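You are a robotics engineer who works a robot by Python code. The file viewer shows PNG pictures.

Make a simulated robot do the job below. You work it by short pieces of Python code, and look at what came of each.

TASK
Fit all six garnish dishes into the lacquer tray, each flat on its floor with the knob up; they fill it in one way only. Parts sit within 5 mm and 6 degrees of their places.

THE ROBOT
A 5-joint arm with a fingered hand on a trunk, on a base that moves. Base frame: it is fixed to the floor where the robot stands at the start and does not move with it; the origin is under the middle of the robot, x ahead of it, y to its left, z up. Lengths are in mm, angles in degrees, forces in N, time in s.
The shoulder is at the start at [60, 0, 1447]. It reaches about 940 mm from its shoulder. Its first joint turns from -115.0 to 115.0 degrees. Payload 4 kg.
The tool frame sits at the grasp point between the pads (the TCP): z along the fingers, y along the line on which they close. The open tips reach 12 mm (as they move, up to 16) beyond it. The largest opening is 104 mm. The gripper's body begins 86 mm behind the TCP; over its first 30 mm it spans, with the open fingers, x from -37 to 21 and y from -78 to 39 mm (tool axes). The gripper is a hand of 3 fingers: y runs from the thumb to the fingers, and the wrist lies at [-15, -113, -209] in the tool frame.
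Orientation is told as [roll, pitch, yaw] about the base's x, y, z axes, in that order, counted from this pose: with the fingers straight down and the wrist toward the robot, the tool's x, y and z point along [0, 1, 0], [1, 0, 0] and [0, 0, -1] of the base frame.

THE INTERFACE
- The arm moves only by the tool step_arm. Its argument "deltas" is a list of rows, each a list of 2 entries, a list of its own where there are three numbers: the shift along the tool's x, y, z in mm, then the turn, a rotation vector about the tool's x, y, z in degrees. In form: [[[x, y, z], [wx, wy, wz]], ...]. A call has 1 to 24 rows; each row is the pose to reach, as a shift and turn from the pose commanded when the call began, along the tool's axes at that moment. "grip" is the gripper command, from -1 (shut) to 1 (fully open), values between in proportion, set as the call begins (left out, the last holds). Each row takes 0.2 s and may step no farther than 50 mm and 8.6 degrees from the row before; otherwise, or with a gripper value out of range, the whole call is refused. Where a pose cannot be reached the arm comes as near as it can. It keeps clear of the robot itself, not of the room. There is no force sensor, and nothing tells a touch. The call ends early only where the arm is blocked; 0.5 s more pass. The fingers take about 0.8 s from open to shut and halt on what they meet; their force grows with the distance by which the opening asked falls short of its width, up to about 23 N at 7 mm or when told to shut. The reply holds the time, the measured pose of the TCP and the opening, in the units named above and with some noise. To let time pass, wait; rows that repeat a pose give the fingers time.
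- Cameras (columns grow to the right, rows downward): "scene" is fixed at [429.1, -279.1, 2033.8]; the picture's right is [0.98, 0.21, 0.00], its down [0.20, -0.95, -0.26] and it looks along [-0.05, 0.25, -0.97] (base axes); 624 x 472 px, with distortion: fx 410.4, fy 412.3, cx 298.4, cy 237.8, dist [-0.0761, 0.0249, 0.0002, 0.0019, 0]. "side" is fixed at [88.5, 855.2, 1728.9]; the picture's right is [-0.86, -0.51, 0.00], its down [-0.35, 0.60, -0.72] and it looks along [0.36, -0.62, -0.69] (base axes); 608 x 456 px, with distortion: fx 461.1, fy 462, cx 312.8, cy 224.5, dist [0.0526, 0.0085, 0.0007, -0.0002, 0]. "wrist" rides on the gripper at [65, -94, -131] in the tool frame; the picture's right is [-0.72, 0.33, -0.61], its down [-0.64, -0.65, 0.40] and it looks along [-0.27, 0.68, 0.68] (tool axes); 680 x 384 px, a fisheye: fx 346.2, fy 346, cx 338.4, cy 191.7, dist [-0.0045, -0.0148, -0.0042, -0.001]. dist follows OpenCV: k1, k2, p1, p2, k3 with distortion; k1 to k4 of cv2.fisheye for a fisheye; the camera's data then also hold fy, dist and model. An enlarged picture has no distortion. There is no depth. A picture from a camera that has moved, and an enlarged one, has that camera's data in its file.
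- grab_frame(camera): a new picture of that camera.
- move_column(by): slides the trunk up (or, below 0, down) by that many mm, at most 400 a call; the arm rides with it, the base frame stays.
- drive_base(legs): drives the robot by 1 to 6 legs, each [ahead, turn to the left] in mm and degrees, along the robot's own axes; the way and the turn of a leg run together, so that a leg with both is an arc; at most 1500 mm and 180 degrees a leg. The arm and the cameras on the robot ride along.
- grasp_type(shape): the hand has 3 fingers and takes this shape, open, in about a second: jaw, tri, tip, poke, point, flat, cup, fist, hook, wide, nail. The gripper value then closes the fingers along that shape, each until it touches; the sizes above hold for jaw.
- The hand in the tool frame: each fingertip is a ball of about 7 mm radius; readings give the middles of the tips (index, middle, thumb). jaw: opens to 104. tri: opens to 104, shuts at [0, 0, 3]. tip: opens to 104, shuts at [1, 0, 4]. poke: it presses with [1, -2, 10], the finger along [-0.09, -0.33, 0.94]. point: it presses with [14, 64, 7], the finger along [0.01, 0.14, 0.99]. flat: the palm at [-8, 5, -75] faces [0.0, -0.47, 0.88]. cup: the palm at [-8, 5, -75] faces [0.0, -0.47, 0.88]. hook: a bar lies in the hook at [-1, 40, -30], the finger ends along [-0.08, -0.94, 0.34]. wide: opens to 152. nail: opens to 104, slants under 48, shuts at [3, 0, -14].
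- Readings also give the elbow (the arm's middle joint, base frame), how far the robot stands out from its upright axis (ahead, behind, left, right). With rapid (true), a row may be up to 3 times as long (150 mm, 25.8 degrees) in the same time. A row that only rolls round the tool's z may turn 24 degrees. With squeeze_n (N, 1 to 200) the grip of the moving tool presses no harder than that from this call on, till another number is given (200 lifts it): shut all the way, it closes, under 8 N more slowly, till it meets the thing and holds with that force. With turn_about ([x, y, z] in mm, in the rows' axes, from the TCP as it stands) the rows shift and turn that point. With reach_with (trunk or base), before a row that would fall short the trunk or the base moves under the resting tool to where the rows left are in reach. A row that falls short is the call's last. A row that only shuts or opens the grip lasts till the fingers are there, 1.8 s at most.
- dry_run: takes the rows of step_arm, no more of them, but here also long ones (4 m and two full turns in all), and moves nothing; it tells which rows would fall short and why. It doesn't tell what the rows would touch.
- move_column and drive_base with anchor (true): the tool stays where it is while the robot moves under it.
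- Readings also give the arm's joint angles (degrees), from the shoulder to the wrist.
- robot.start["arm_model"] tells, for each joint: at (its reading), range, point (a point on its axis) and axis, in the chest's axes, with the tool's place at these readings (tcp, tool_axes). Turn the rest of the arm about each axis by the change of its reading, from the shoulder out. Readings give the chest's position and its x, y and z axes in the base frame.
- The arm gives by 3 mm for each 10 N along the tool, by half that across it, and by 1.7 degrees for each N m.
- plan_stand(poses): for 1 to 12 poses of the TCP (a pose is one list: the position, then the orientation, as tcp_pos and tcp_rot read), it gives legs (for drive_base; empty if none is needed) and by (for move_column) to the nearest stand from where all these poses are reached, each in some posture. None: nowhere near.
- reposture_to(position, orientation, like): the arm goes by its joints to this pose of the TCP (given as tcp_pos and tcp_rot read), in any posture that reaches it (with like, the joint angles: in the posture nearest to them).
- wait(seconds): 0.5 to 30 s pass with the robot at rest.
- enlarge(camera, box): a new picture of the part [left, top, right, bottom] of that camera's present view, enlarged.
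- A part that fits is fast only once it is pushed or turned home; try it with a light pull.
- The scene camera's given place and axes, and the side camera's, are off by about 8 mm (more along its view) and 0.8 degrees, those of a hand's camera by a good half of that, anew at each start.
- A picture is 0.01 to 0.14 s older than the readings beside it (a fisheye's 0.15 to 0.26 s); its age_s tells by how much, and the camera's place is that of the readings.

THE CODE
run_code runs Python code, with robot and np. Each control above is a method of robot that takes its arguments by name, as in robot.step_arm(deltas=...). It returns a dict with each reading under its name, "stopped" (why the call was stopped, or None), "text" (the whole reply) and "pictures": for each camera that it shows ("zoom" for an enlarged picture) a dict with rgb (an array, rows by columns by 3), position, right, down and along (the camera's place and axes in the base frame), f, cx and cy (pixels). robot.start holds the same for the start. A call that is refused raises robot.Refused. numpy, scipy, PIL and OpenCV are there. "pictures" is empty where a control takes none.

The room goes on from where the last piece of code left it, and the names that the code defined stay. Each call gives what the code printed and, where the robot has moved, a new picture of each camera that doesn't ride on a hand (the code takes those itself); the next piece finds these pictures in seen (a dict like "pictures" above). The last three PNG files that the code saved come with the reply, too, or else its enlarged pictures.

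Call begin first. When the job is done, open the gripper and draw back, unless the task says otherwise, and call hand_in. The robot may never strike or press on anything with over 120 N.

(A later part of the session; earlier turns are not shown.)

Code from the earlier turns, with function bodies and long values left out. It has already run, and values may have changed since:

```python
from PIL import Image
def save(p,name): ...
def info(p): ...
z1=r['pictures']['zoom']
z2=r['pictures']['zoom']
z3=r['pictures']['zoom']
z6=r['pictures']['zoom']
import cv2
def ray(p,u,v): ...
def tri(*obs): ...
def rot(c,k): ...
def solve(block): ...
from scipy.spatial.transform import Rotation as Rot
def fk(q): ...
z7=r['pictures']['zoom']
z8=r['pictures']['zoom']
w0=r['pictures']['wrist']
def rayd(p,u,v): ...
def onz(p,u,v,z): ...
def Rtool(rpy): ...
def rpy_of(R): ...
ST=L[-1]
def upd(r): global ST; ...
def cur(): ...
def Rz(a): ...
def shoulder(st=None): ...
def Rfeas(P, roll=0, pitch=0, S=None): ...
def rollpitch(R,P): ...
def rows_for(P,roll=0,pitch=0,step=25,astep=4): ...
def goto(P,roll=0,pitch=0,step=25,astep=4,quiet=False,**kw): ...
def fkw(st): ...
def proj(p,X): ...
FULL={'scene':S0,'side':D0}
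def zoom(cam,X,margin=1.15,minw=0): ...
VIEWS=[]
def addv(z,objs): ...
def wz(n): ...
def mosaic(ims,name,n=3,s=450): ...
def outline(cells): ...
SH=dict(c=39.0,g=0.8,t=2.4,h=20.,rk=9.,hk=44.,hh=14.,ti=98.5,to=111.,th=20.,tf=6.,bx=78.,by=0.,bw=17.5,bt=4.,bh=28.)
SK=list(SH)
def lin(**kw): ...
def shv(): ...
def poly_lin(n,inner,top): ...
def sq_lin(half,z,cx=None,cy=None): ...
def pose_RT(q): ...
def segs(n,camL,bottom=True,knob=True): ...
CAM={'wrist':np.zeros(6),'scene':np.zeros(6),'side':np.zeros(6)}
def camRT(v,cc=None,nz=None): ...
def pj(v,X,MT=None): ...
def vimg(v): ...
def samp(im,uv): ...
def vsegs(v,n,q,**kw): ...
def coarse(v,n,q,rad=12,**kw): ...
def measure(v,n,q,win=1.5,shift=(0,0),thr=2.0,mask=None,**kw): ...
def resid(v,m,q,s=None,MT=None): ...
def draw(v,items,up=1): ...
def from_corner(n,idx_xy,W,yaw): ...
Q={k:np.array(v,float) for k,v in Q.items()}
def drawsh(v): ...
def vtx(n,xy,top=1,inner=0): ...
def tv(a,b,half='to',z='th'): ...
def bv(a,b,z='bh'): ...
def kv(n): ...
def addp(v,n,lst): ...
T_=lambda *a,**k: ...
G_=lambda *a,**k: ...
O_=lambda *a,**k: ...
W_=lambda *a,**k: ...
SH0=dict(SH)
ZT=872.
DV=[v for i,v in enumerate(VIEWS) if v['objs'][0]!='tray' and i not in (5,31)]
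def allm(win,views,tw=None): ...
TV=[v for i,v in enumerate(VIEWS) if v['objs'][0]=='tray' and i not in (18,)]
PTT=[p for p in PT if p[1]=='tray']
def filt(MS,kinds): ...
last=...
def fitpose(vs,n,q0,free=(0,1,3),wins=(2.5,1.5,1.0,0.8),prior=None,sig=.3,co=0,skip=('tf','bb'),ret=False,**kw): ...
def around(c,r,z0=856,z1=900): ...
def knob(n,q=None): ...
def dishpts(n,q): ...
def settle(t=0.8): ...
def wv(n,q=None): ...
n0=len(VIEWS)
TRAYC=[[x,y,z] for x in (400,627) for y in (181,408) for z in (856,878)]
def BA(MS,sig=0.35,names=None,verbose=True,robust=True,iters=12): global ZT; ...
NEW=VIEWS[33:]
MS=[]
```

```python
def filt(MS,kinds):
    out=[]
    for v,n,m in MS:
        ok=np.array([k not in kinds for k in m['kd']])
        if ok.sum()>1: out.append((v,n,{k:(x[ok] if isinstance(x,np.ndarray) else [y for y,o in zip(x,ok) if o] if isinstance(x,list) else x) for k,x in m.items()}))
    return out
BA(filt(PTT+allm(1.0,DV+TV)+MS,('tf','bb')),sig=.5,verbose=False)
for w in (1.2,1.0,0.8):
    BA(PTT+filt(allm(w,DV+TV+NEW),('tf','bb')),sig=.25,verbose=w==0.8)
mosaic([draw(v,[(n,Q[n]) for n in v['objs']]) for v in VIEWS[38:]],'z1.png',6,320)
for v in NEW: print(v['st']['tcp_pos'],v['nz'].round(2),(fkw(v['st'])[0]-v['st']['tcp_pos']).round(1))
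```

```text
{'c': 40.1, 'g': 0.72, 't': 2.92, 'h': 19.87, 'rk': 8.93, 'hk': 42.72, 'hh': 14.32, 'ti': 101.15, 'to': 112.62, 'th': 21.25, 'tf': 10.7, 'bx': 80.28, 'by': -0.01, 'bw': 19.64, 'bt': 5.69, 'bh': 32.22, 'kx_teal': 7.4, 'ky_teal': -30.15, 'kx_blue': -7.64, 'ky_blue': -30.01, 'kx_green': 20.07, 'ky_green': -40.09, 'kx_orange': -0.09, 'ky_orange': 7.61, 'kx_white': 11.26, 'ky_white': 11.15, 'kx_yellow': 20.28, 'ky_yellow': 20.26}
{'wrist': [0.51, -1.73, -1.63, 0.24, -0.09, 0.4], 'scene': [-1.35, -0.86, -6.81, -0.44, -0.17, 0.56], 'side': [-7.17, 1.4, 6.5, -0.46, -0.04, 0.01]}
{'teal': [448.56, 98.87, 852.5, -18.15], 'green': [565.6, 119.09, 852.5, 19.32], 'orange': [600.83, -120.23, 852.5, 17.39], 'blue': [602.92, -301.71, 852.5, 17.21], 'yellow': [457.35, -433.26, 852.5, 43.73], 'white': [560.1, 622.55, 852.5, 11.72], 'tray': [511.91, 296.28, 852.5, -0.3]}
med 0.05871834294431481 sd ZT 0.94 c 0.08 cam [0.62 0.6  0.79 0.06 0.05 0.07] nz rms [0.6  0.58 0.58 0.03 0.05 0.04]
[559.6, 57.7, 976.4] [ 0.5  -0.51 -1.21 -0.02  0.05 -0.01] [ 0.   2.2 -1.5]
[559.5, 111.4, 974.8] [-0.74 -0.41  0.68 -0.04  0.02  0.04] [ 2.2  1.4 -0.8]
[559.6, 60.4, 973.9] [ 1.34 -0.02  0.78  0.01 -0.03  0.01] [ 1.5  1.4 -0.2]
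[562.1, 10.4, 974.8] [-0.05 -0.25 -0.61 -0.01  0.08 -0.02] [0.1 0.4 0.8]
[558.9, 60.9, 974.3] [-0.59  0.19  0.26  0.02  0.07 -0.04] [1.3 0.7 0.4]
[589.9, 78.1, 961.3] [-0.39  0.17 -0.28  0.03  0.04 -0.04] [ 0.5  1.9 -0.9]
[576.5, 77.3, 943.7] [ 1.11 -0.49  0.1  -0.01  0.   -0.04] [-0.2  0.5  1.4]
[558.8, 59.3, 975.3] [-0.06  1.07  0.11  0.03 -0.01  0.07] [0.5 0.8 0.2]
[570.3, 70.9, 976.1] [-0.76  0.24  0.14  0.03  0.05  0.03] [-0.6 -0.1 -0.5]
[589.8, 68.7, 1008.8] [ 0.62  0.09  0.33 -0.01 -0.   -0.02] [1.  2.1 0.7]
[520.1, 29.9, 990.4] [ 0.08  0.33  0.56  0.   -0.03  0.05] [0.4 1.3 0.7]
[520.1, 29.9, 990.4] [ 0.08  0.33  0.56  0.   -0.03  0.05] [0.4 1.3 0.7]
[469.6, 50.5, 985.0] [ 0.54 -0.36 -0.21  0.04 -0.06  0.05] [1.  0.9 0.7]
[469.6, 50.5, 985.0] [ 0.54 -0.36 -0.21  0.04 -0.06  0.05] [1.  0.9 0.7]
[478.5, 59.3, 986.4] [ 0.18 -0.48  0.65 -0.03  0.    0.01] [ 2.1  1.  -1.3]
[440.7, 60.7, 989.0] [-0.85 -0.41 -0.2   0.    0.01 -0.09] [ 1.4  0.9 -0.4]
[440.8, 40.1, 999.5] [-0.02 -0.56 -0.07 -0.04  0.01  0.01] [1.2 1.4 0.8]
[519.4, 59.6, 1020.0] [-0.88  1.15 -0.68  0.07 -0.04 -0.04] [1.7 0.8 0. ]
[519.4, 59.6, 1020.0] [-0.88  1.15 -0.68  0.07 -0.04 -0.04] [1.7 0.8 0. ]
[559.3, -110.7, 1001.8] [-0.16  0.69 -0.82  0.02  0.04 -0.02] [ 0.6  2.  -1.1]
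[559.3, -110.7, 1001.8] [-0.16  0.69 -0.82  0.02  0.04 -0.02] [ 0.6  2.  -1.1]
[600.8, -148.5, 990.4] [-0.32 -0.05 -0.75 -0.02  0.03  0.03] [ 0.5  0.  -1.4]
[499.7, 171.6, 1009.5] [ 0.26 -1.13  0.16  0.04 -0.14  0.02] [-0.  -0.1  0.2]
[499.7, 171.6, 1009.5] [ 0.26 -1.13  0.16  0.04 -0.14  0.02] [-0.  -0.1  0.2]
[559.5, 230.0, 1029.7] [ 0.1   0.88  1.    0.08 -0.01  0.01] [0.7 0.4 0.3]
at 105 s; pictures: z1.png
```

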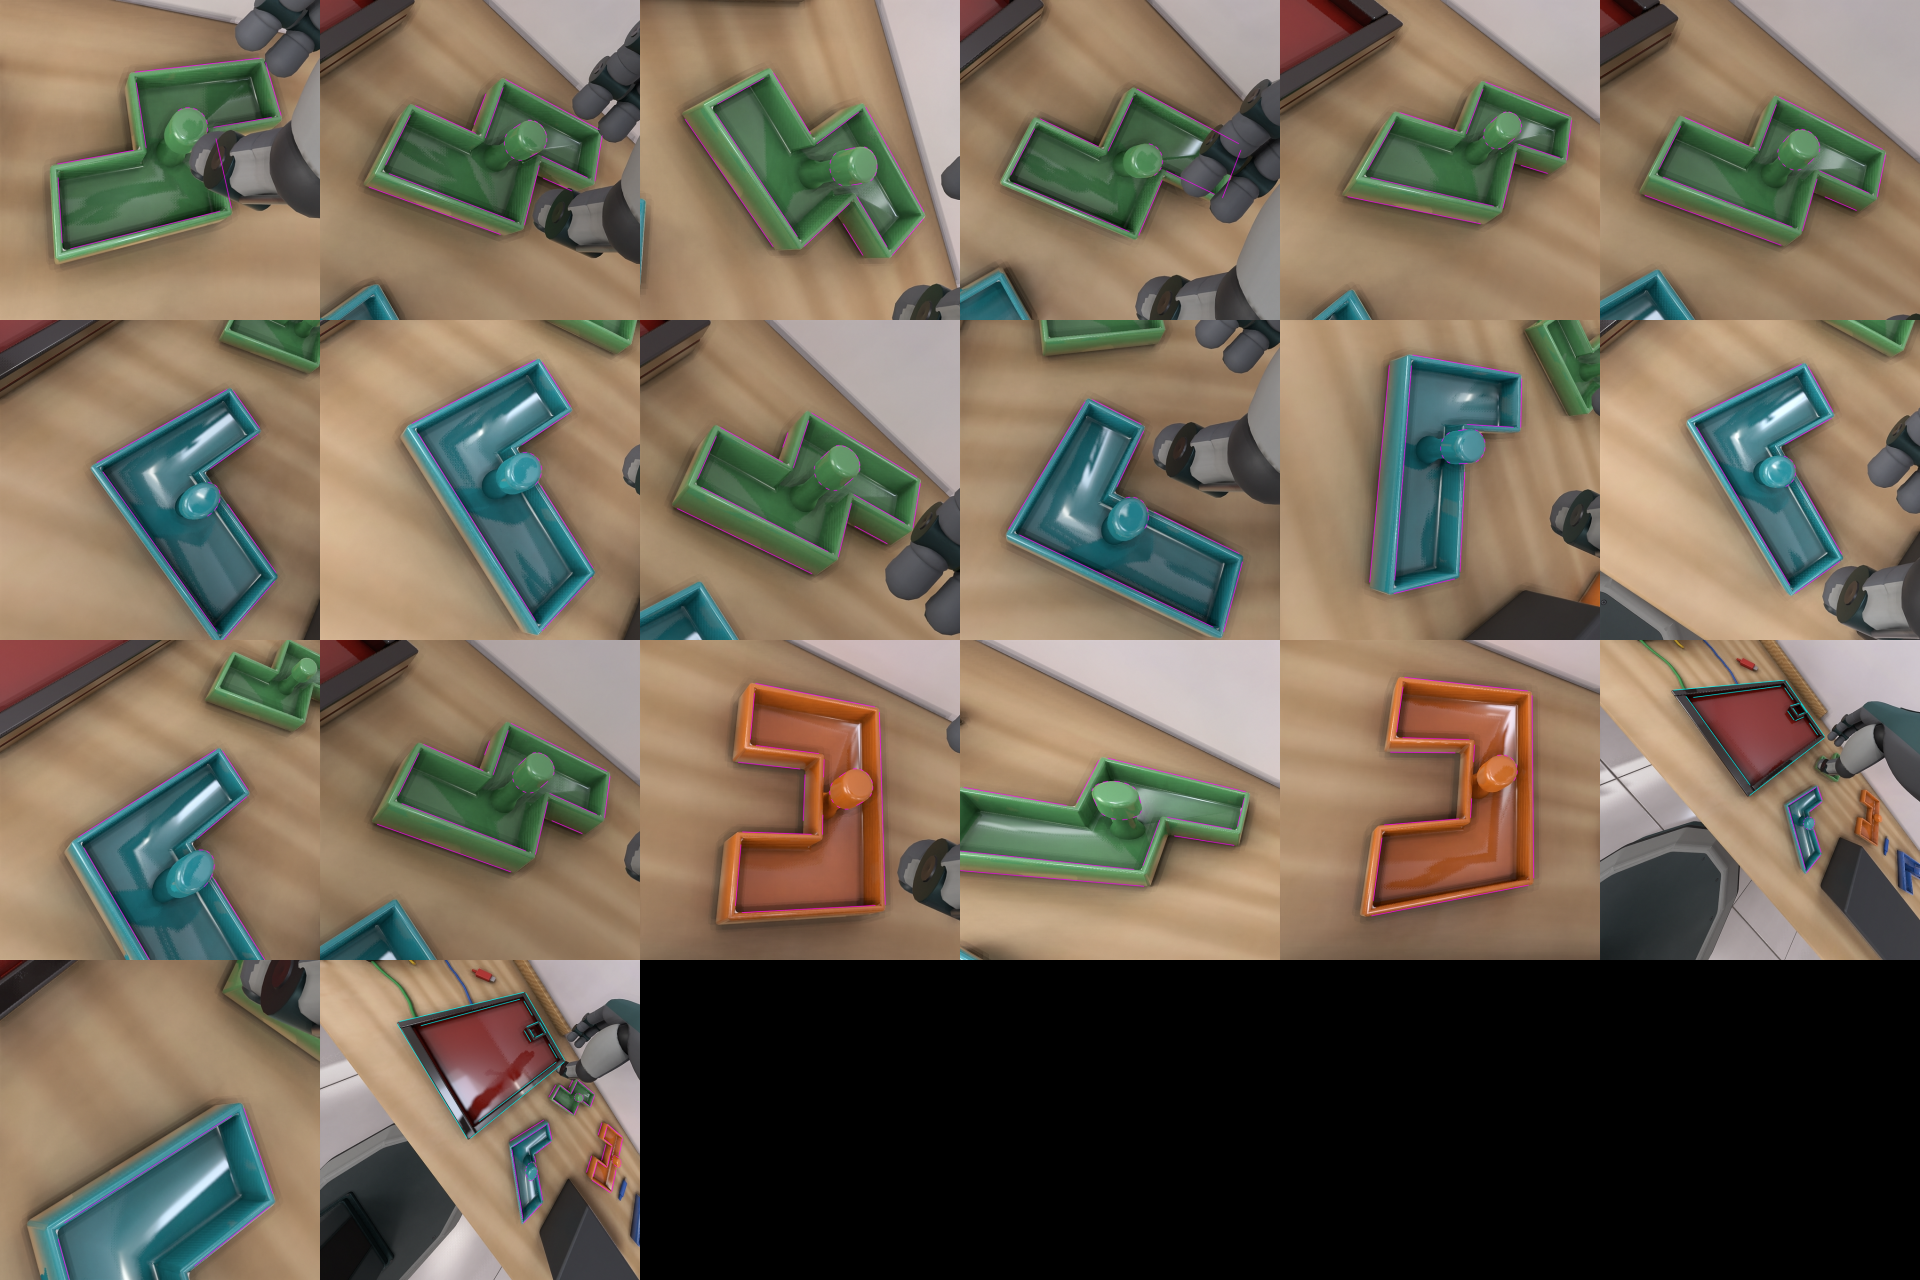

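```python
def tri2(*obs):
    A=np.zeros((3,3));b=np.zeros(3)
    for v,u,w in obs:
        M,o=camRT(v);d=M@np.array([(u-v['cx'])/v['f'],(w-v['cy'])/v['f'],1]);d/=np.linalg.norm(d);N=np.eye(3)-np.outer(d,d);A+=N;b+=N@o
    return np.linalg.solve(A,b).round(1)
def onz2(v,u,w,z):
    M,o=camRT(v);d=M@np.array([(u-v['cx'])/v['f'],(w-v['cy'])/v['f'],1]);return (o+d*(z-o[2])/d[2]).round(1)
print('mon',tri2((z7,202,275),(z8,462,62)),tri2((z7,162,47),(z8,350,343)),'mic',tri2((z7,330,-5),(z8,88,395)),'box',tri2((z2,148,225),(z6,394,320)),tri2((z3,287,126),(z6,403,124)))
print('edge',onz2(z3,51,457,ZT),onz2(z1,65,470,ZT),onz2(z7,84,0,ZT),'wall',onz2(z1,478,470,ZT),onz2(z3,505,470,ZT))
QS={k:v.copy() for k,v in Q.items()}
def rel_rows(dP,dr=0,dp=0,step=10,astep=2):
    p,R=cur();r0,p0=rollpitch(R,p);Ra=Rfeas(p,r0,p0);dP=np.array(dP,float)
    ang=np.degrees(Rot.from_matrix(Ra.T@Rfeas(p+dP,r0+dr,p0+dp)).magnitude())
    n=min(24,int(max(1,np.ceil(np.linalg.norm(dP)/step),np.ceil(ang/astep))));rows=[]
    for i in range(1,n+1):
        t=i/n;Ri=Rfeas(p+dP*t,r0+dr*t,p0+dp*t)
        rows.append([(R.T@dP*t).round(3).tolist(),np.degrees(Rot.from_matrix(Ra.T@Ri).as_rotvec()).round(4).tolist()])
    return rows
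def rel(dP,dr=0,dp=0,step=10,astep=2,**kw):
    r=upd(robot.step_arm(deltas=rel_rows(dP,dr,dp,step,astep),**kw))
    if 'short' in r['text']: print(r['text'])
    return r
def grip(g,n=1,**kw): return upd(robot.step_arm(deltas=[[[0,0,0],[0,0,0]]]*n,grip=g,**kw))
GK=np.array([0,1.4,-4.2])   # knob top in the tool frame at the grasp
def look_dish(n,q,co=5,free=(0,1,2,3)):
    settle();v=zoom('wrist',dishpts(n,q),1.2);q2,inf=fitpose([v],n,q,free=free,co=co)
    p,R=cur();kt=R.T@(knob(n,q2)-p);print(n,'pose',q2.round(2),inf,'knob in tool',kt.round(2))
    return v,q2,kt
K=knob('teal');goto([K[0],K[1]+40,1010],quiet=True)
upd(robot.grasp_type(shape='tri'));grip(-0.3);print(ST['fingertips'])
goto([K[0],K[1],K[2]+45])
v,q,kt=look_dish('teal',Q['teal'])
rel(cur()[1]@(kt-GK)+[0,0,20])
v,q,kt=look_dish('teal',q)
Image.fromarray(draw(v,[('teal',q)])).save('z1.png')
save(zoom('side',around(K,60,852,960),minw=80),'z2.png')
```

```text
mon [ 443.8  520.6 1052.5] [ 390.   690.  1049.3] mic [ 495.7  774.9 1029.9] box [408.  -47.6 922.1] [ 500.6 -271.2  922.7]
edge [ 375.1 -542.4  852.5] [352.1  41.8 852.5] [315.3 915.9 852.5] wall [691.1 109.7 852.5] [ 710.5 -483.4  852.5]
[[8.6, 24.9, 4.1], [-8.4, 24.9, 2.7], [0.1, -26.3, 2.8]]
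at [446.5  67.1 938.9] err [ 0.3 -0.8 -1.3] rot [0.1, -0.1, 7.5] want [0.  0.  7.6] q [-7.7, 74.6, 120.7, -52.4, 0.2] w 37.9
teal pose [448.31  99.19 852.31 -18.15   0.     0.  ] {'n': 55, 'inl': 52, 'med': 0.04, 'sd': [0.15, 0.09, 0.28, 0.09]} knob in tool [ 1.33 -0.55 43.67]
teal pose [448.84  98.2  851.94 -18.1    0.     0.  ] {'n': 54, 'inl': 52, 'med': 0.07, 'sd': [0.17, 0.1, 0.28, 0.1]} knob in tool [-1.89  1.14 16.74]
at 114 s; pictures: scene, side, z1.png, z2.png
```

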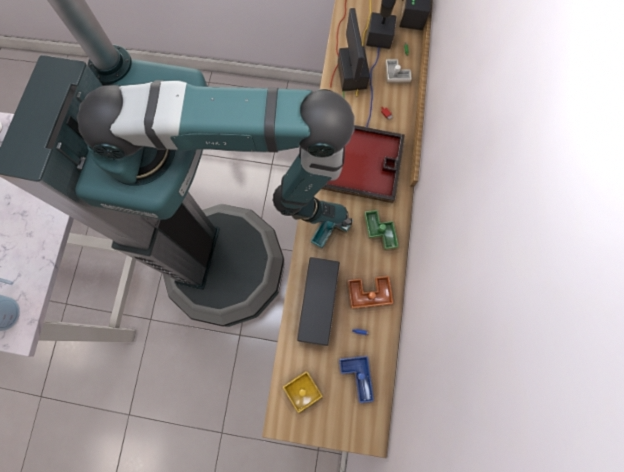

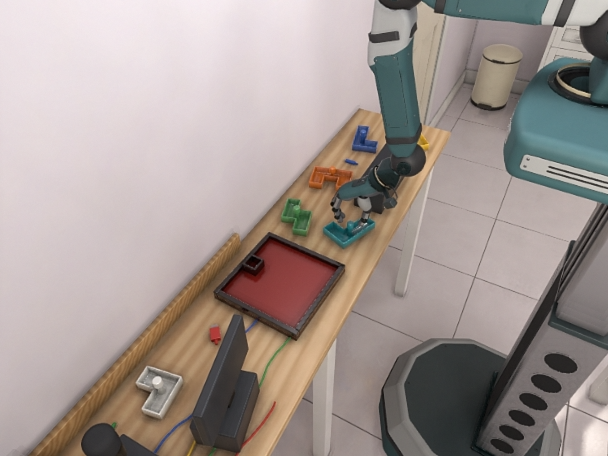

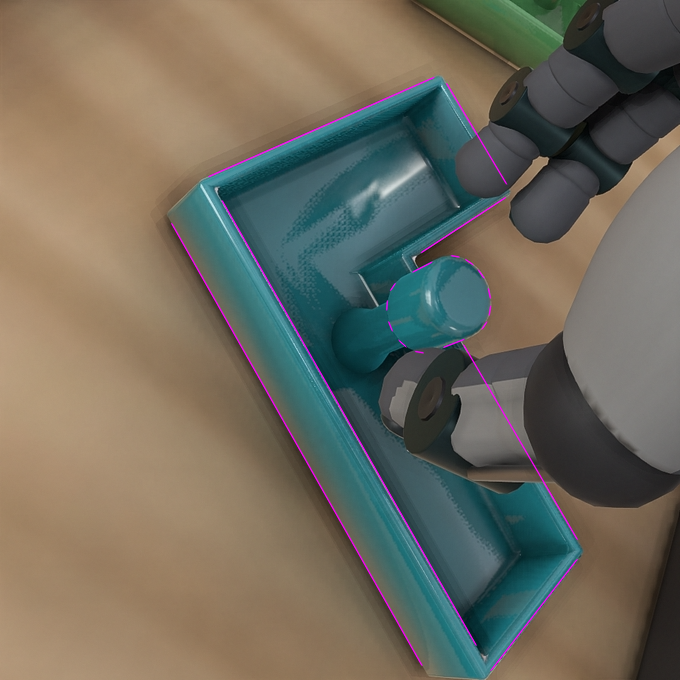

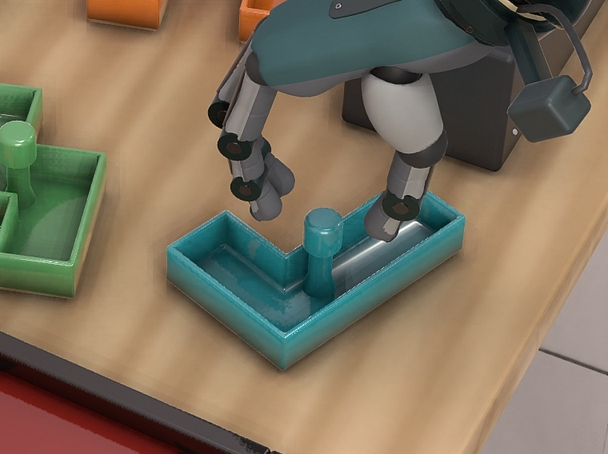

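```python
def meas():
    global q
    settle();v=zoom('wrist',dishpts('teal',q),1.2);q,inf=fitpose([v],'teal',q,free=(0,1,2,3),co=4)
    p,R=cur();return p-(knob('teal',q)-knob('teal')),p   # true tcp, read tcp
t0_,p0_=meas();cmd=np.zeros(3)
for d in [(0,0,0),(0,0,0),(0,-.5,0),(0,-.5,0),(0,-.5,0),(0,-.5,0),(0,.5,0),(0,.5,0),(0,-1,0),(1,0,0),(-1,0,0),(-1,0,0),(1,0,0),(0,0,5),(0,0,5),(0,0,-5),(0,0,-5),(0,0,20),(0,0,-20),(0,0,2),(0,0,-2)]:
    rel(d);cmd+=d;t,p=meas();print(d,'true-cmd',(t-t0_-cmd).round(2),'read-cmd',(p-p0_-cmd).round(2),'yaw',q[3].round(2),ST['tcp_rot'])
```

```text
(0, 0, 0) true-cmd [ 0.   -0.01 -0.  ] read-cmd [0. 0. 0.] yaw -18.1 [0.2, -0.1, 7.6]
(0, 0, 0) true-cmd [ 0.01  0.   -0.  ] read-cmd [0. 0. 0.] yaw -18.09 [0.2, -0.1, 7.6]
(0, -0.5, 0) true-cmd [-0.84 -0.22 -1.96] read-cmd [-0.8 -0.2 -0.8] yaw -18.13 [0.2, -0.1, 7.6]
(0, -0.5, 0) true-cmd [-0.86  0.37 -1.95] read-cmd [-0.8  0.3 -0.8] yaw -18.13 [0.2, -0.1, 7.6]
(0, -0.5, 0) true-cmd [ 0.59  0.05 -1.07] read-cmd [ 0.  -0.2 -1.3] yaw -18.16 [0.1, -0.1, 7.5]
(0, -0.5, 0) true-cmd [ 0.61  0.46 -1.06] read-cmd [ 0.   0.2 -1.3] yaw -18.16 [0.1, -0.1, 7.5]
(0, 0.5, 0) true-cmd [ 0.62 -0.04 -1.05] read-cmd [ 0.  -0.3 -1.3] yaw -18.16 [0.1, -0.1, 7.5]
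(0, 0.5, 0) true-cmd [ 0.54 -0.19 -0.96] read-cmd [-0.1  0.7 -0.4] yaw -18.01 [0.2, -0.1, 7.6]
(0, -1, 0) true-cmd [ 1.46  1.18 -1.69] read-cmd [-0.5  0.8 -1.4] yaw -18.09 [0.1, -0.1, 7.6]
(1, 0, 0) true-cmd [ 0.7  -0.88 -0.68] read-cmd [ 0.3  0.5 -0.6] yaw -18.1 [0.1, -0.1, 7.5]
(-1, 0, 0) true-cmd [-1.05 -0.95 -2.03] read-cmd [-0.5 -0.4 -0.9] yaw -18.2 [0.1, -0.1, 7.5]
(-1, 0, 0) true-cmd [ 0.61 -1.76 -1.12] read-cmd [ 0.8 -0.8 -0.3] yaw -17.99 [0.1, -0.1, 7.5]
(1, 0, 0) true-cmd [-0.48 -1.18  0.01] read-cmd [-0.3 -0.2  0.9] yaw -17.99 [0.1, -0.1, 7.5]
(0, 0, 5) true-cmd [ 0.21  1.23 -1.61] read-cmd [-0.1  0.8 -1.2] yaw -18.13 [0.1, -0.1, 7.5]
(0, 0, 5) true-cmd [ 0.47  0.56 -0.11] read-cmd [ 0.4  1.1 -0.9] yaw -18.25 [0.1, -0.1, 7.6]
(0, 0, -5) true-cmd [ 0.72  1.06 -2.36] read-cmd [ 0.2  0.4 -1.8] yaw -18.2 [0.1, -0.1, 7.6]
(0, 0, -5) true-cmd [ 0.6   2.24 -2.45] read-cmd [-0.1  2.1 -1.8] yaw -18.01 [0.1, -0.1, 7.6]
(0, 0, 20) true-cmd [ 0.66  0.94 -1.51] read-cmd [-0.1  1.4 -0.4] yaw -18.16 [0.1, -0.1, 7.5]
(0, 0, -20) true-cmd [-1.07 -0.98  0.29] read-cmd [-0.9 -0.3  0. ] yaw -18.08 [0.1, -0.1, 7.6]
(0, 0, 2) true-cmd [0.92 0.51 0.09] read-cmd [0.8 0.8 0.4] yaw -18.09 [0.1, -0.1, 7.6]
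(0, 0, -2) true-cmd [ 0.31 -2.08  0.29] read-cmd [-0.2  0.  -0.6] yaw -18.1 [0.1, -0.1, 7.6]
at 142 s; pictures: scene, side, 306_zoom.png, 310_zoom.png, 314_zoom.png
```

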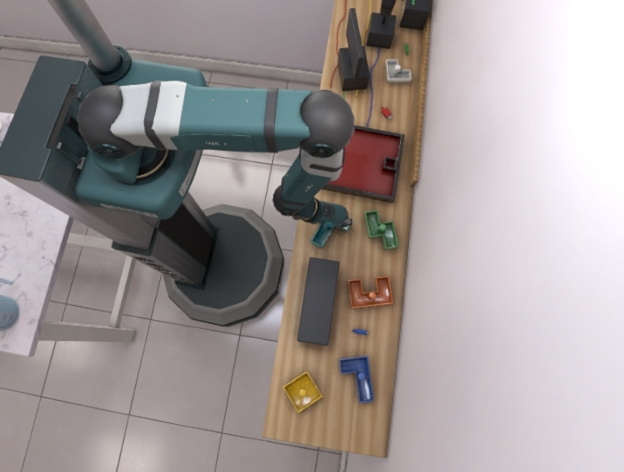

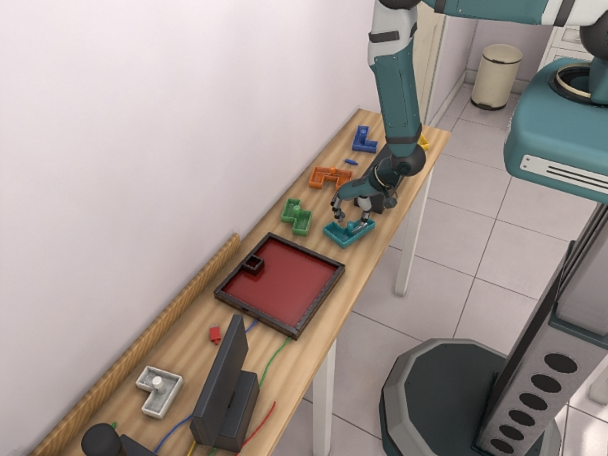

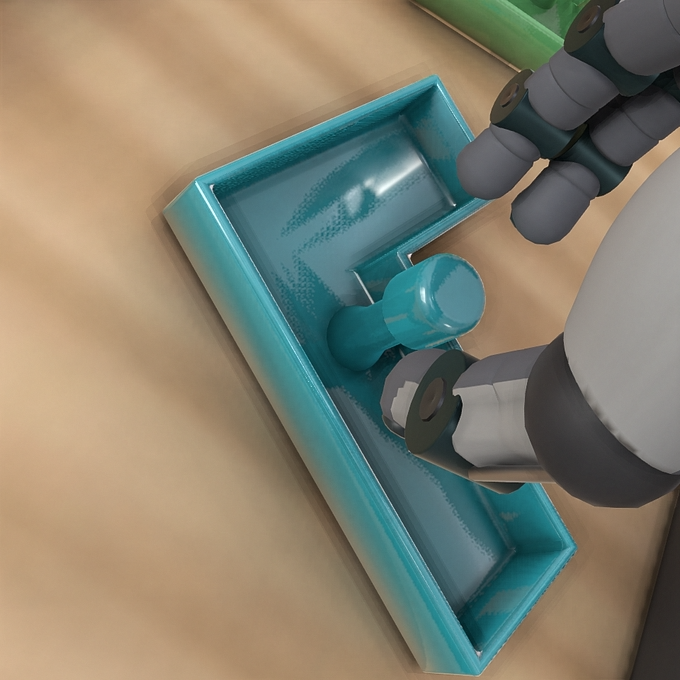

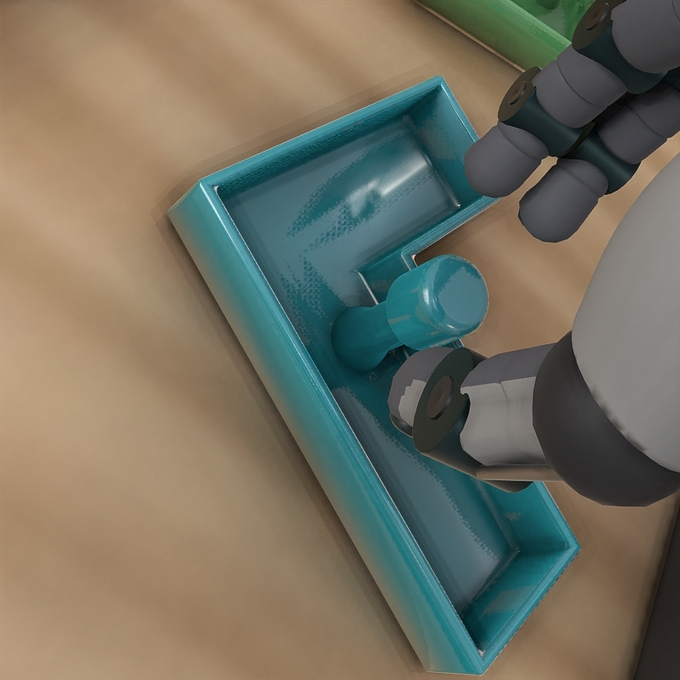

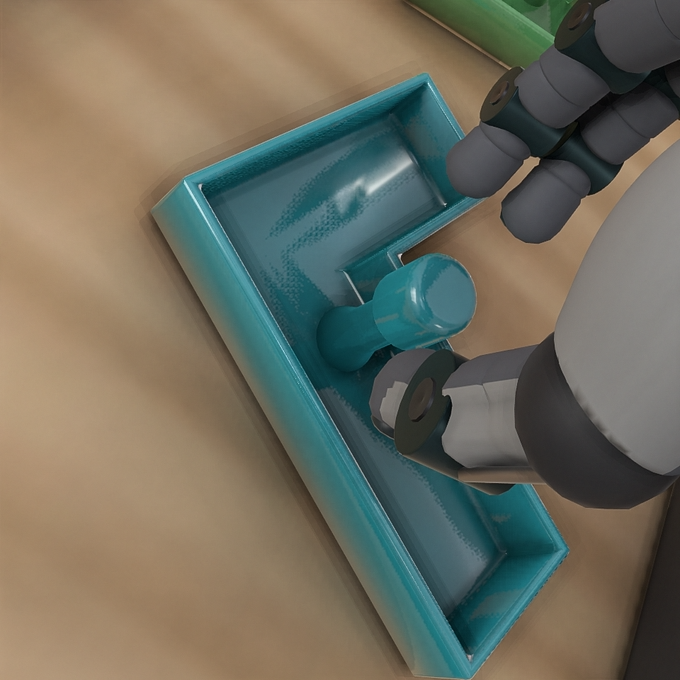

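```python
def meas():
    global q
    settle();v=zoom('wrist',dishpts('teal',q),1.2);q,inf=fitpose([v],'teal',q,free=(0,1,2,3),co=4)
    p,R=cur();c=np.array(v['position']);return c-(knob('teal',q)-knob('teal')),c,R.T@(c-p)
t0_,p0_,_=meas();cmd=np.zeros(3)
for d in [(0,-.5,0),(0,-.5,0),(0,.5,0),(0,.5,0),(0,-1,0),(1,0,0),(-1,0,0),(0,1,0),(0,0,5),(0,0,-5),(0,0,20),(0,0,-20),(.3,0,0),(-.3,0,0)]:
    rel(d);cmd+=d;t,p,o=meas();print(d,'true-cmd',(t-t0_-cmd).round(2),'pic-cmd',(p-p0_-cmd).round(2),'cam in tool',o.round(1),'yaw',q[3].round(2),ST['tcp_rot'])
save(robot.grab_frame(camera='wrist')['pictures']['wrist'],'z1.png')
```

```text
(0, -0.5, 0) true-cmd [-0.05  0.19 -0.45] pic-cmd [ 0.8 -2.1  0.7] cam in tool [  65.2  -94.1 -131.6] yaw -18.16 [0.1, -0.1, 7.5]
(0, -0.5, 0) true-cmd [-0.87 -0.18 -0.54] pic-cmd [-0.4 -1.9 -0.2] cam in tool [  65.8  -93.5 -130.7] yaw -18.02 [0.0, -0.1, 7.5]
(0, 0.5, 0) true-cmd [-0.96  0.22 -0.57] pic-cmd [-0.3 -0.9  0.9] cam in tool [  66.9  -93.2 -131.7] yaw -18.16 [0.1, -0.1, 7.5]
(0, 0.5, 0) true-cmd [-0.93 -0.29 -0.53] pic-cmd [-0.3 -1.4  0.9] cam in tool [  66.9  -93.2 -131.7] yaw -18.16 [0.1, -0.1, 7.5]
(0, -1, 0) true-cmd [-0.8   0.29 -0.73] pic-cmd [-0.3 -2.2  1.1] cam in tool [  65.1  -94.5 -131.9] yaw -18.1 [0.0, -0.1, 7.5]
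(1, 0, 0) true-cmd [-0.71  0.51 -0.81] pic-cmd [ 1.3 -0.8  0.4] cam in tool [  65.3  -92.1 -130.8] yaw -18.1 [0.0, -0.1, 7.5]
(-1, 0, 0) true-cmd [ 0.29  0.52 -0.8 ] pic-cmd [ 2.3 -0.8  0.4] cam in tool [  65.3  -92.1 -130.8] yaw -18.1 [0.0, -0.1, 7.5]
(0, 1, 0) true-cmd [ 0.28 -0.48 -0.8 ] pic-cmd [ 2.3 -1.8  0.4] cam in tool [  65.3  -92.1 -130.8] yaw -18.1 [0.0, -0.1, 7.5]
(0, 0, 5) true-cmd [ 0.11  0.25 -0.76] pic-cmd [ 0.7 -2.2  0.1] cam in tool [  64.   -95.2 -130.4] yaw -18.16 [0.1, -0.1, 7.6]
(0, 0, -5) true-cmd [-0.32 -0.28 -0.4 ] pic-cmd [-0.3 -1.6  0.7] cam in tool [  65.9  -94.4 -130.7] yaw -18.1 [0.1, -0.1, 7.5]
(0, 0, 20) true-cmd [-0.25  0.51 -1.37] pic-cmd [ 0.9 -1.2  0.9] cam in tool [  65.1  -93.4 -132.7] yaw -18.15 [0.1, -0.1, 7.6]
(0, 0, -20) true-cmd [-0.58 -0.43 -1.05] pic-cmd [-0.7 -2.4 -1.2] cam in tool [  64.8  -94.8 -130.7] yaw -18.0 [0.1, -0.1, 7.5]
(0.3, 0, 0) true-cmd [-0.87 -0.44 -1.01] pic-cmd [-1.  -2.4 -1.2] cam in tool [  64.8  -94.8 -130.7] yaw -18.0 [0.1, -0.1, 7.5]
(-0.3, 0, 0) true-cmd [-0.58 -0.44 -1.01] pic-cmd [-0.7 -2.4 -1.2] cam in tool [  64.8  -94.8 -130.7] yaw -18.0 [0.1, -0.1, 7.5]
at 160 s; pictures: scene, side, z1.png
```

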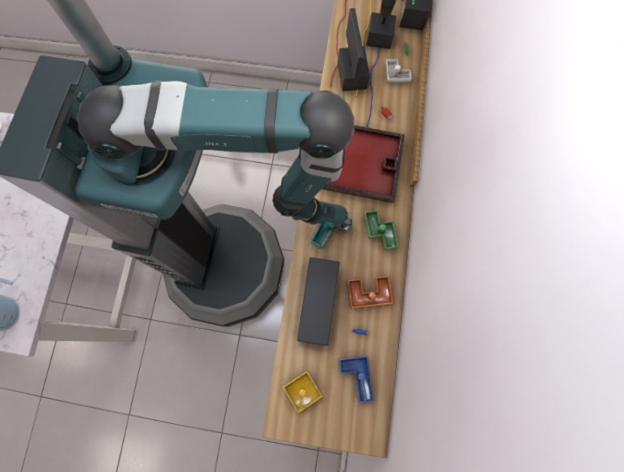

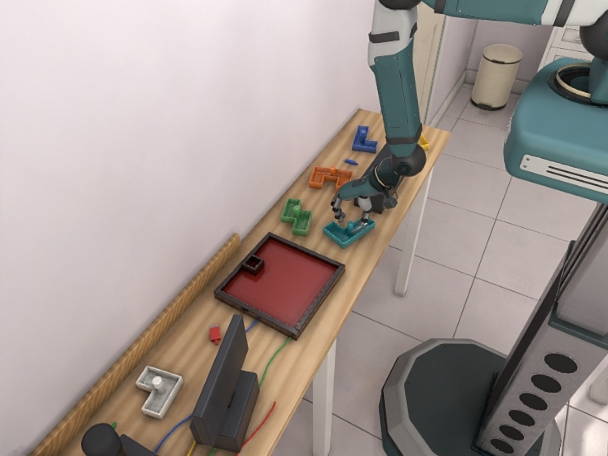

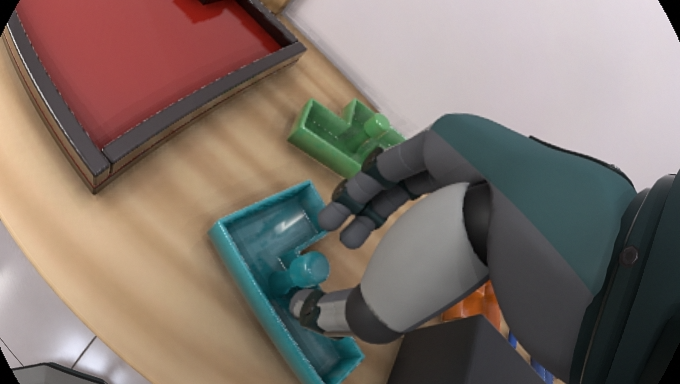

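```python
ts=[];Ms=[];last=None
for v in VIEWS:
    if v['cam']=='wrist' and v['st'] is not last:
        last=v['st'];R=Rtool(last['tcp_rot']);ts.append(R.T@(np.array(v['position'])-last['tcp_pos']));camRT(v);Ms.append(R.T@v['_M'])
MT_t=np.mean(ts,0);MT_R=Rot.from_matrix(np.array(Ms)).mean().as_matrix();print(MT_t.round(2),np.std(ts,0).round(2),MT_R.T.round(4))
_zoom0=zoom
WFULL=dict(w0)
def wbase():
    p,R=cur();b=dict(WFULL);M=R@MT_R;b.update(position=p+R@MT_t,right=M[:,0],down=M[:,1],along=M[:,2]);return b
def zoom(cam,X,margin=1.15,minw=0):
    base=wbase() if cam=='wrist' else FULL[cam]
    H,W=base['rgb'].shape[:2]
    X=np.array(X,float)
    uv=proj(base,X)
    if cam!='wrist':
        vv=dict(base);vv['cam']=cam;M,p=camRT(vv);vv.update(position=p,right=M[:,0],down=M[:,1],along=M[:,2]);uv=proj(vv,X)
    lo=uv.min(0);hi=uv.max(0);c=(lo+hi)/2;h=np.maximum((hi-lo)/2*margin,minw/2)
    box=[int(np.clip(c[0]-h[0],0,W-20)),int(np.clip(c[1]-h[1],0,H-20)),int(np.clip(c[0]+h[0],20,W)),int(np.clip(c[1]+h[1],20,H))]
    z=dict(robot.enlarge(camera=cam,box=box)['pictures']['zoom']);z['cam']=cam;z['st']=ST;z['box']=box
    if cam=='wrist':
        M=np.array([z['right'],z['down'],z['along']]).T
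        assert np.abs(M-np.array([base['right'],base['down'],base['along']]).T).max()<.02
        z['raw']={k:z[k] for k in('position','right','down','along')}
        for k in('position','right','down','along'): z[k]=base[k]
    return z
v,q,kt=look_dish('teal',q)
rel(cur()[1]@(kt-GK),step=5)
v,q,kt=look_dish('teal',q)
Image.fromarray(draw(v,[('teal',q)])).save('z1.png')
save(zoom('side',around(K,50,852,930),minw=80),'z2.png')
print(ST['fingertips'],ST['tcp_pos'])
```

```text
[  65.25  -93.74 -131.01] [0.9  0.98 0.83] [[-0.7195  0.326  -0.6132]
 [-0.6406 -0.6524  0.4049]
 [-0.2681  0.6842  0.6783]]
teal pose [449.72  98.97 851.54 -18.17   0.     0.  ] {'n': 54, 'inl': 53, 'med': 0.07, 'sd': [0.16, 0.09, 0.26, 0.1]} knob in tool [ 0.58  2.31 14.95]
teal pose [449.78  98.38 851.94 -18.14   0.     0.  ] {'n': 50, 'inl': 49, 'med': 0.07, 'sd': [0.18, 0.1, 0.26, 0.11]} knob in tool [-0.13  1.22 -3.46]
[[8.6, 24.9, 4.1], [-8.4, 24.9, 2.7], [0.1, -26.3, 2.8]] [446.2, 67.4, 891.2]
at 163 s; pictures: scene, side, z1.png, z2.png
```

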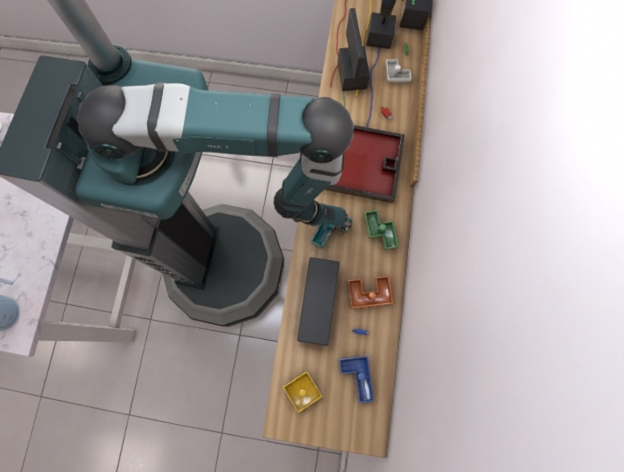

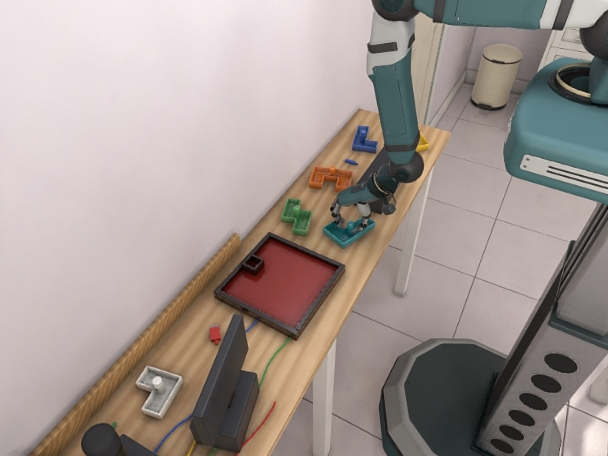

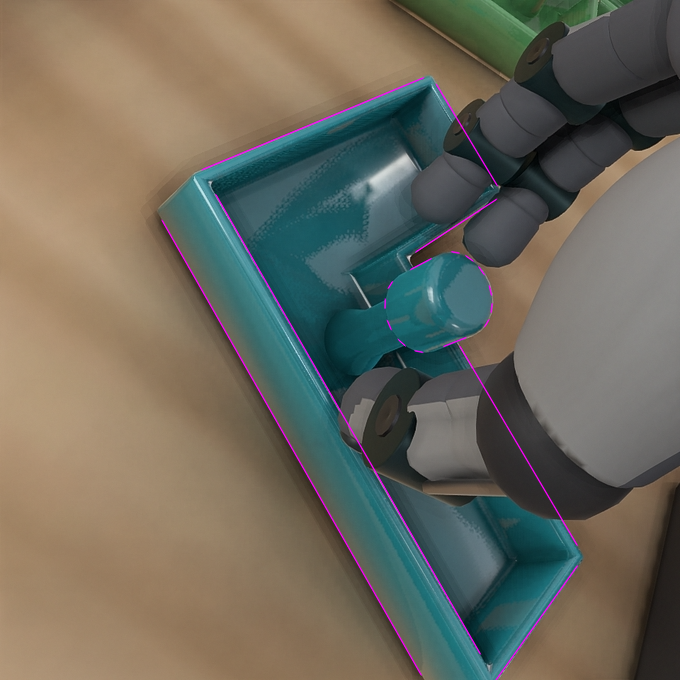

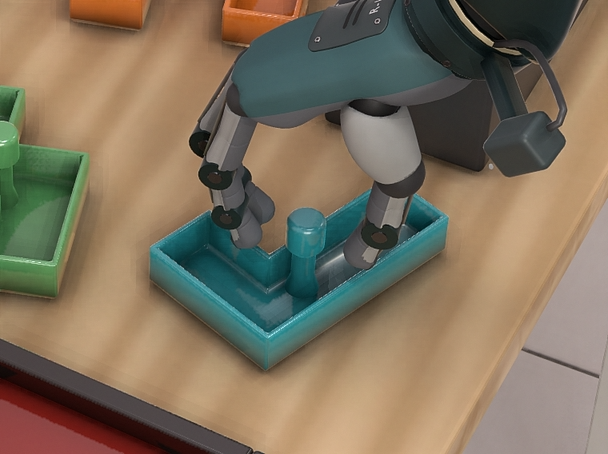

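```python
def drawtips(v,im):
    p,R=np.array(v['st']['tcp_pos']),Rtool(v['st']['tcp_rot']);M,o=camRT(v)
    for t in v['st']['fingertips']:
        X=p+R@np.array(t);u=pj(v,X)[0];k=v['f']/((X-o)@M[:,2]);cv2.circle(im,tuple(int(x) for x in u),int(7*k),(255,255,0),1,cv2.LINE_AA)
    return im
im0=drawtips(v,draw(v,[('teal',q)]))
grip(-1,n=2,squeeze_n=12);settle();print(ST['grip_width'],ST['fingertips'])
v,q2,kt=look_dish('teal',q,free=range(6),co=4)
s_=zoom('side',around(K,50,852,930),minw=80)
mosaic([im0,drawtips(v,draw(v,[('teal',q2)])),drawtips(s_,s_['rgb'].copy())],'z1.png',3,680)
```

```text
12.0 [[9.2, 8.2, 3.7], [-8.8, 11.3, 3.7], [-0.6, -15.1, 2.0]]
teal pose [ 4.4781e+02  9.7940e+01  8.5229e+02 -1.7760e+01  2.8000e-01  9.0000e-02] {'n': 48, 'inl': 47, 'med': 0.08, 'sd': [0.23, 0.12, 0.32, 0.16, 0.24, 0.25]} knob in tool [-0.58 -0.52 -3.64]
at 166 s; pictures: scene, side
```

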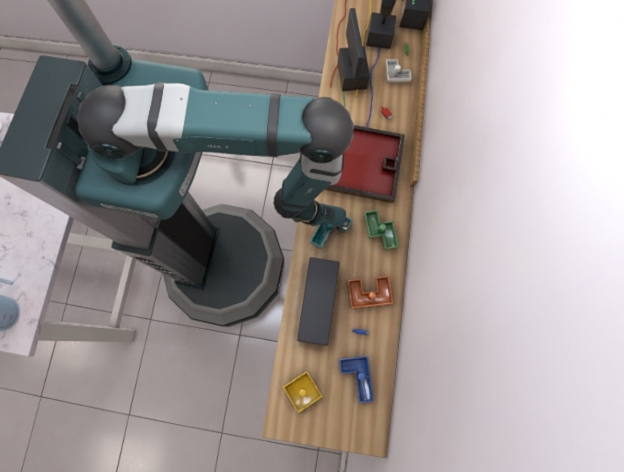

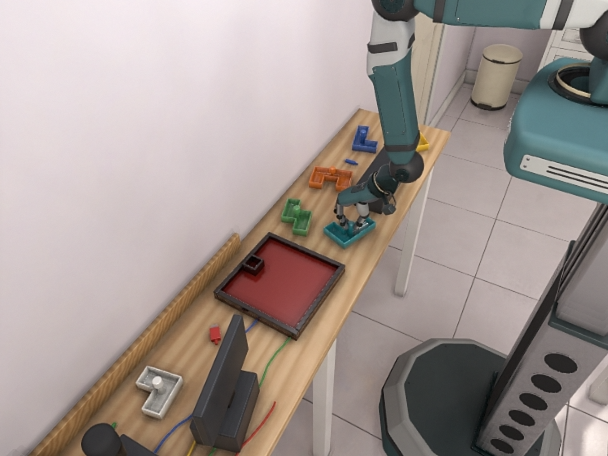

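View /workdir/runs/start0/z1.png

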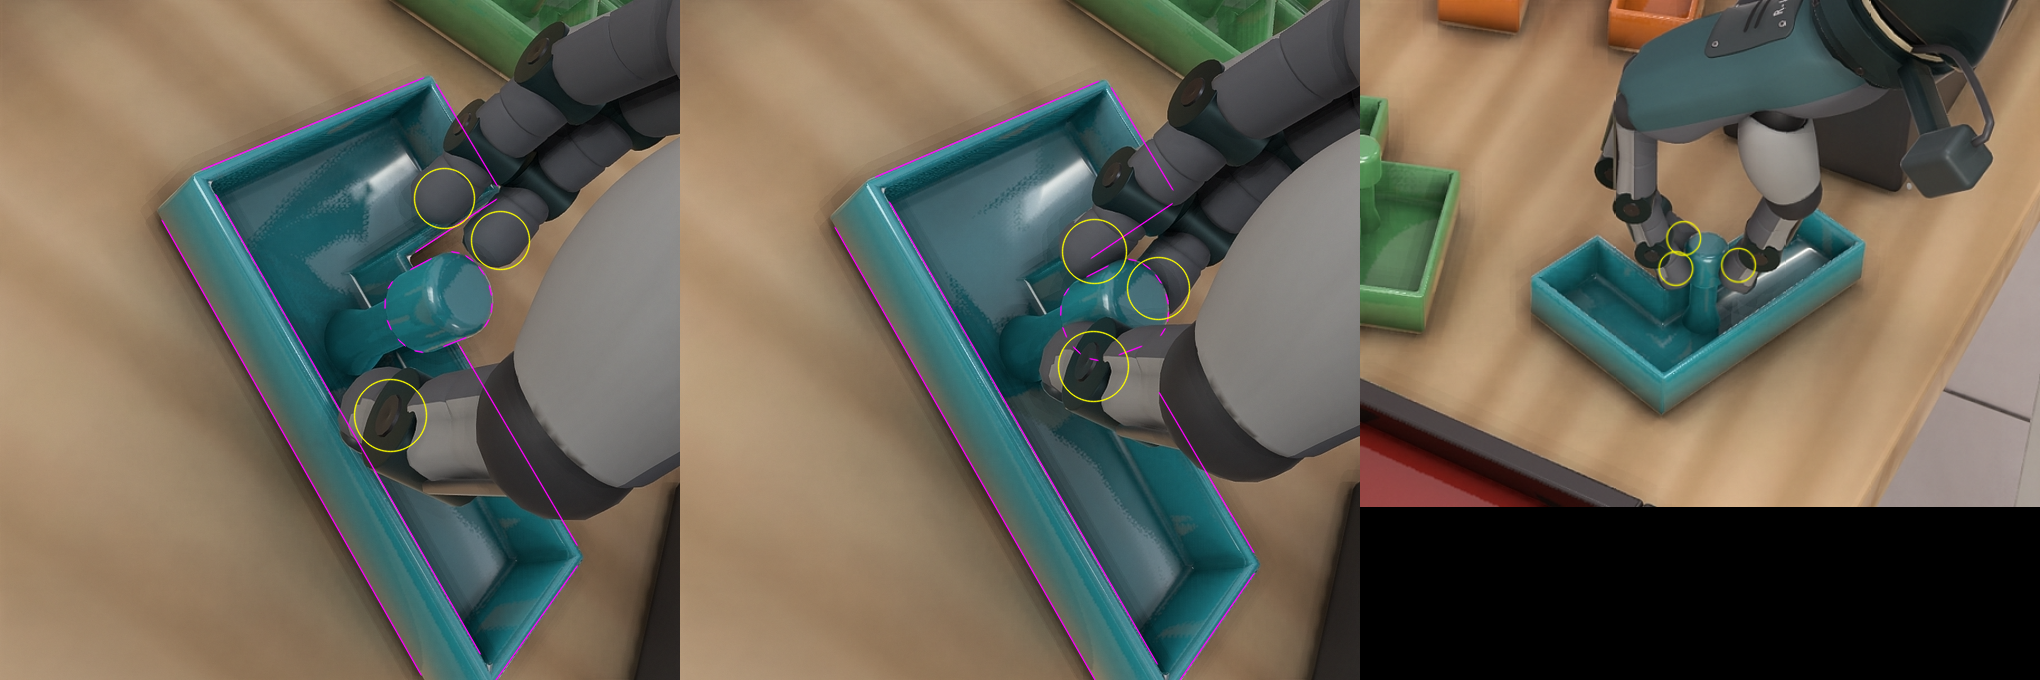

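```python
np.set_printoptions(suppress=True,precision=2,linewidth=160)
def RT_q(R,T):
    e=Rot.from_matrix(R).as_euler('xyz',degrees=True);return np.array([*T,e[2],e[0],e[1]])
def to_tool(q):
    p,R=cur();Rq,T=pose_RT(q);return R.T@Rq,R.T@(T-p)
def from_tool(G):
    p,R=cur();return RT_q(R@G[0],p+R@G[1])
def held(n,G,co=3):
    q0=from_tool(G);v,q,kt=look_dish(n,q0,co=co,free=range(6));print('  change',q-q0,'w',ST['grip_width']);return v,q,to_tool(q)
G=to_tool(q2)
rel([0,0,15],step=3);v,q,G=held('teal',G)
rel([0,0,60],step=8);v,q,G=held('teal',G)
Image.fromarray(draw(v,[('teal',q)])).save('z1.png')
save(robot.grab_frame(camera='wrist')['pictures']['wrist'],'z2.png');print(ST['fingertips'],ST['tcp_rot'])
```

```text
teal pose [446.61  95.96 866.05 -17.95  -4.37  -2.41] {'n': 43, 'inl': 32, 'med': 0.25, 'sd': [0.33, 0.18, 0.43, 0.22, 0.34, 0.29]} knob in tool [ 0.44 -1.97 -5.11]
  change [-0.79 -3.25 -1.39 -0.19 -4.75 -2.54] w 9.3
teal pose [445.85  97.67 926.48 -15.57  -1.26   1.79] {'n': 46, 'inl': 45, 'med': 0.06, 'sd': [0.24, 0.13, 0.34, 0.18, 0.25, 0.24]} knob in tool [-0.82  0.04 -3.2 ]
  change [-1.2   2.49 -0.01  2.38  3.24  4.15] w 9.1
[[7.3, 8.0, 4.4], [-7.5, 12.4, 3.8], [1.1, -14.3, 2.7]] [0.1, -0.1, 7.6]
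at 171 s; pictures: scene, side, z1.png, z2.png
```

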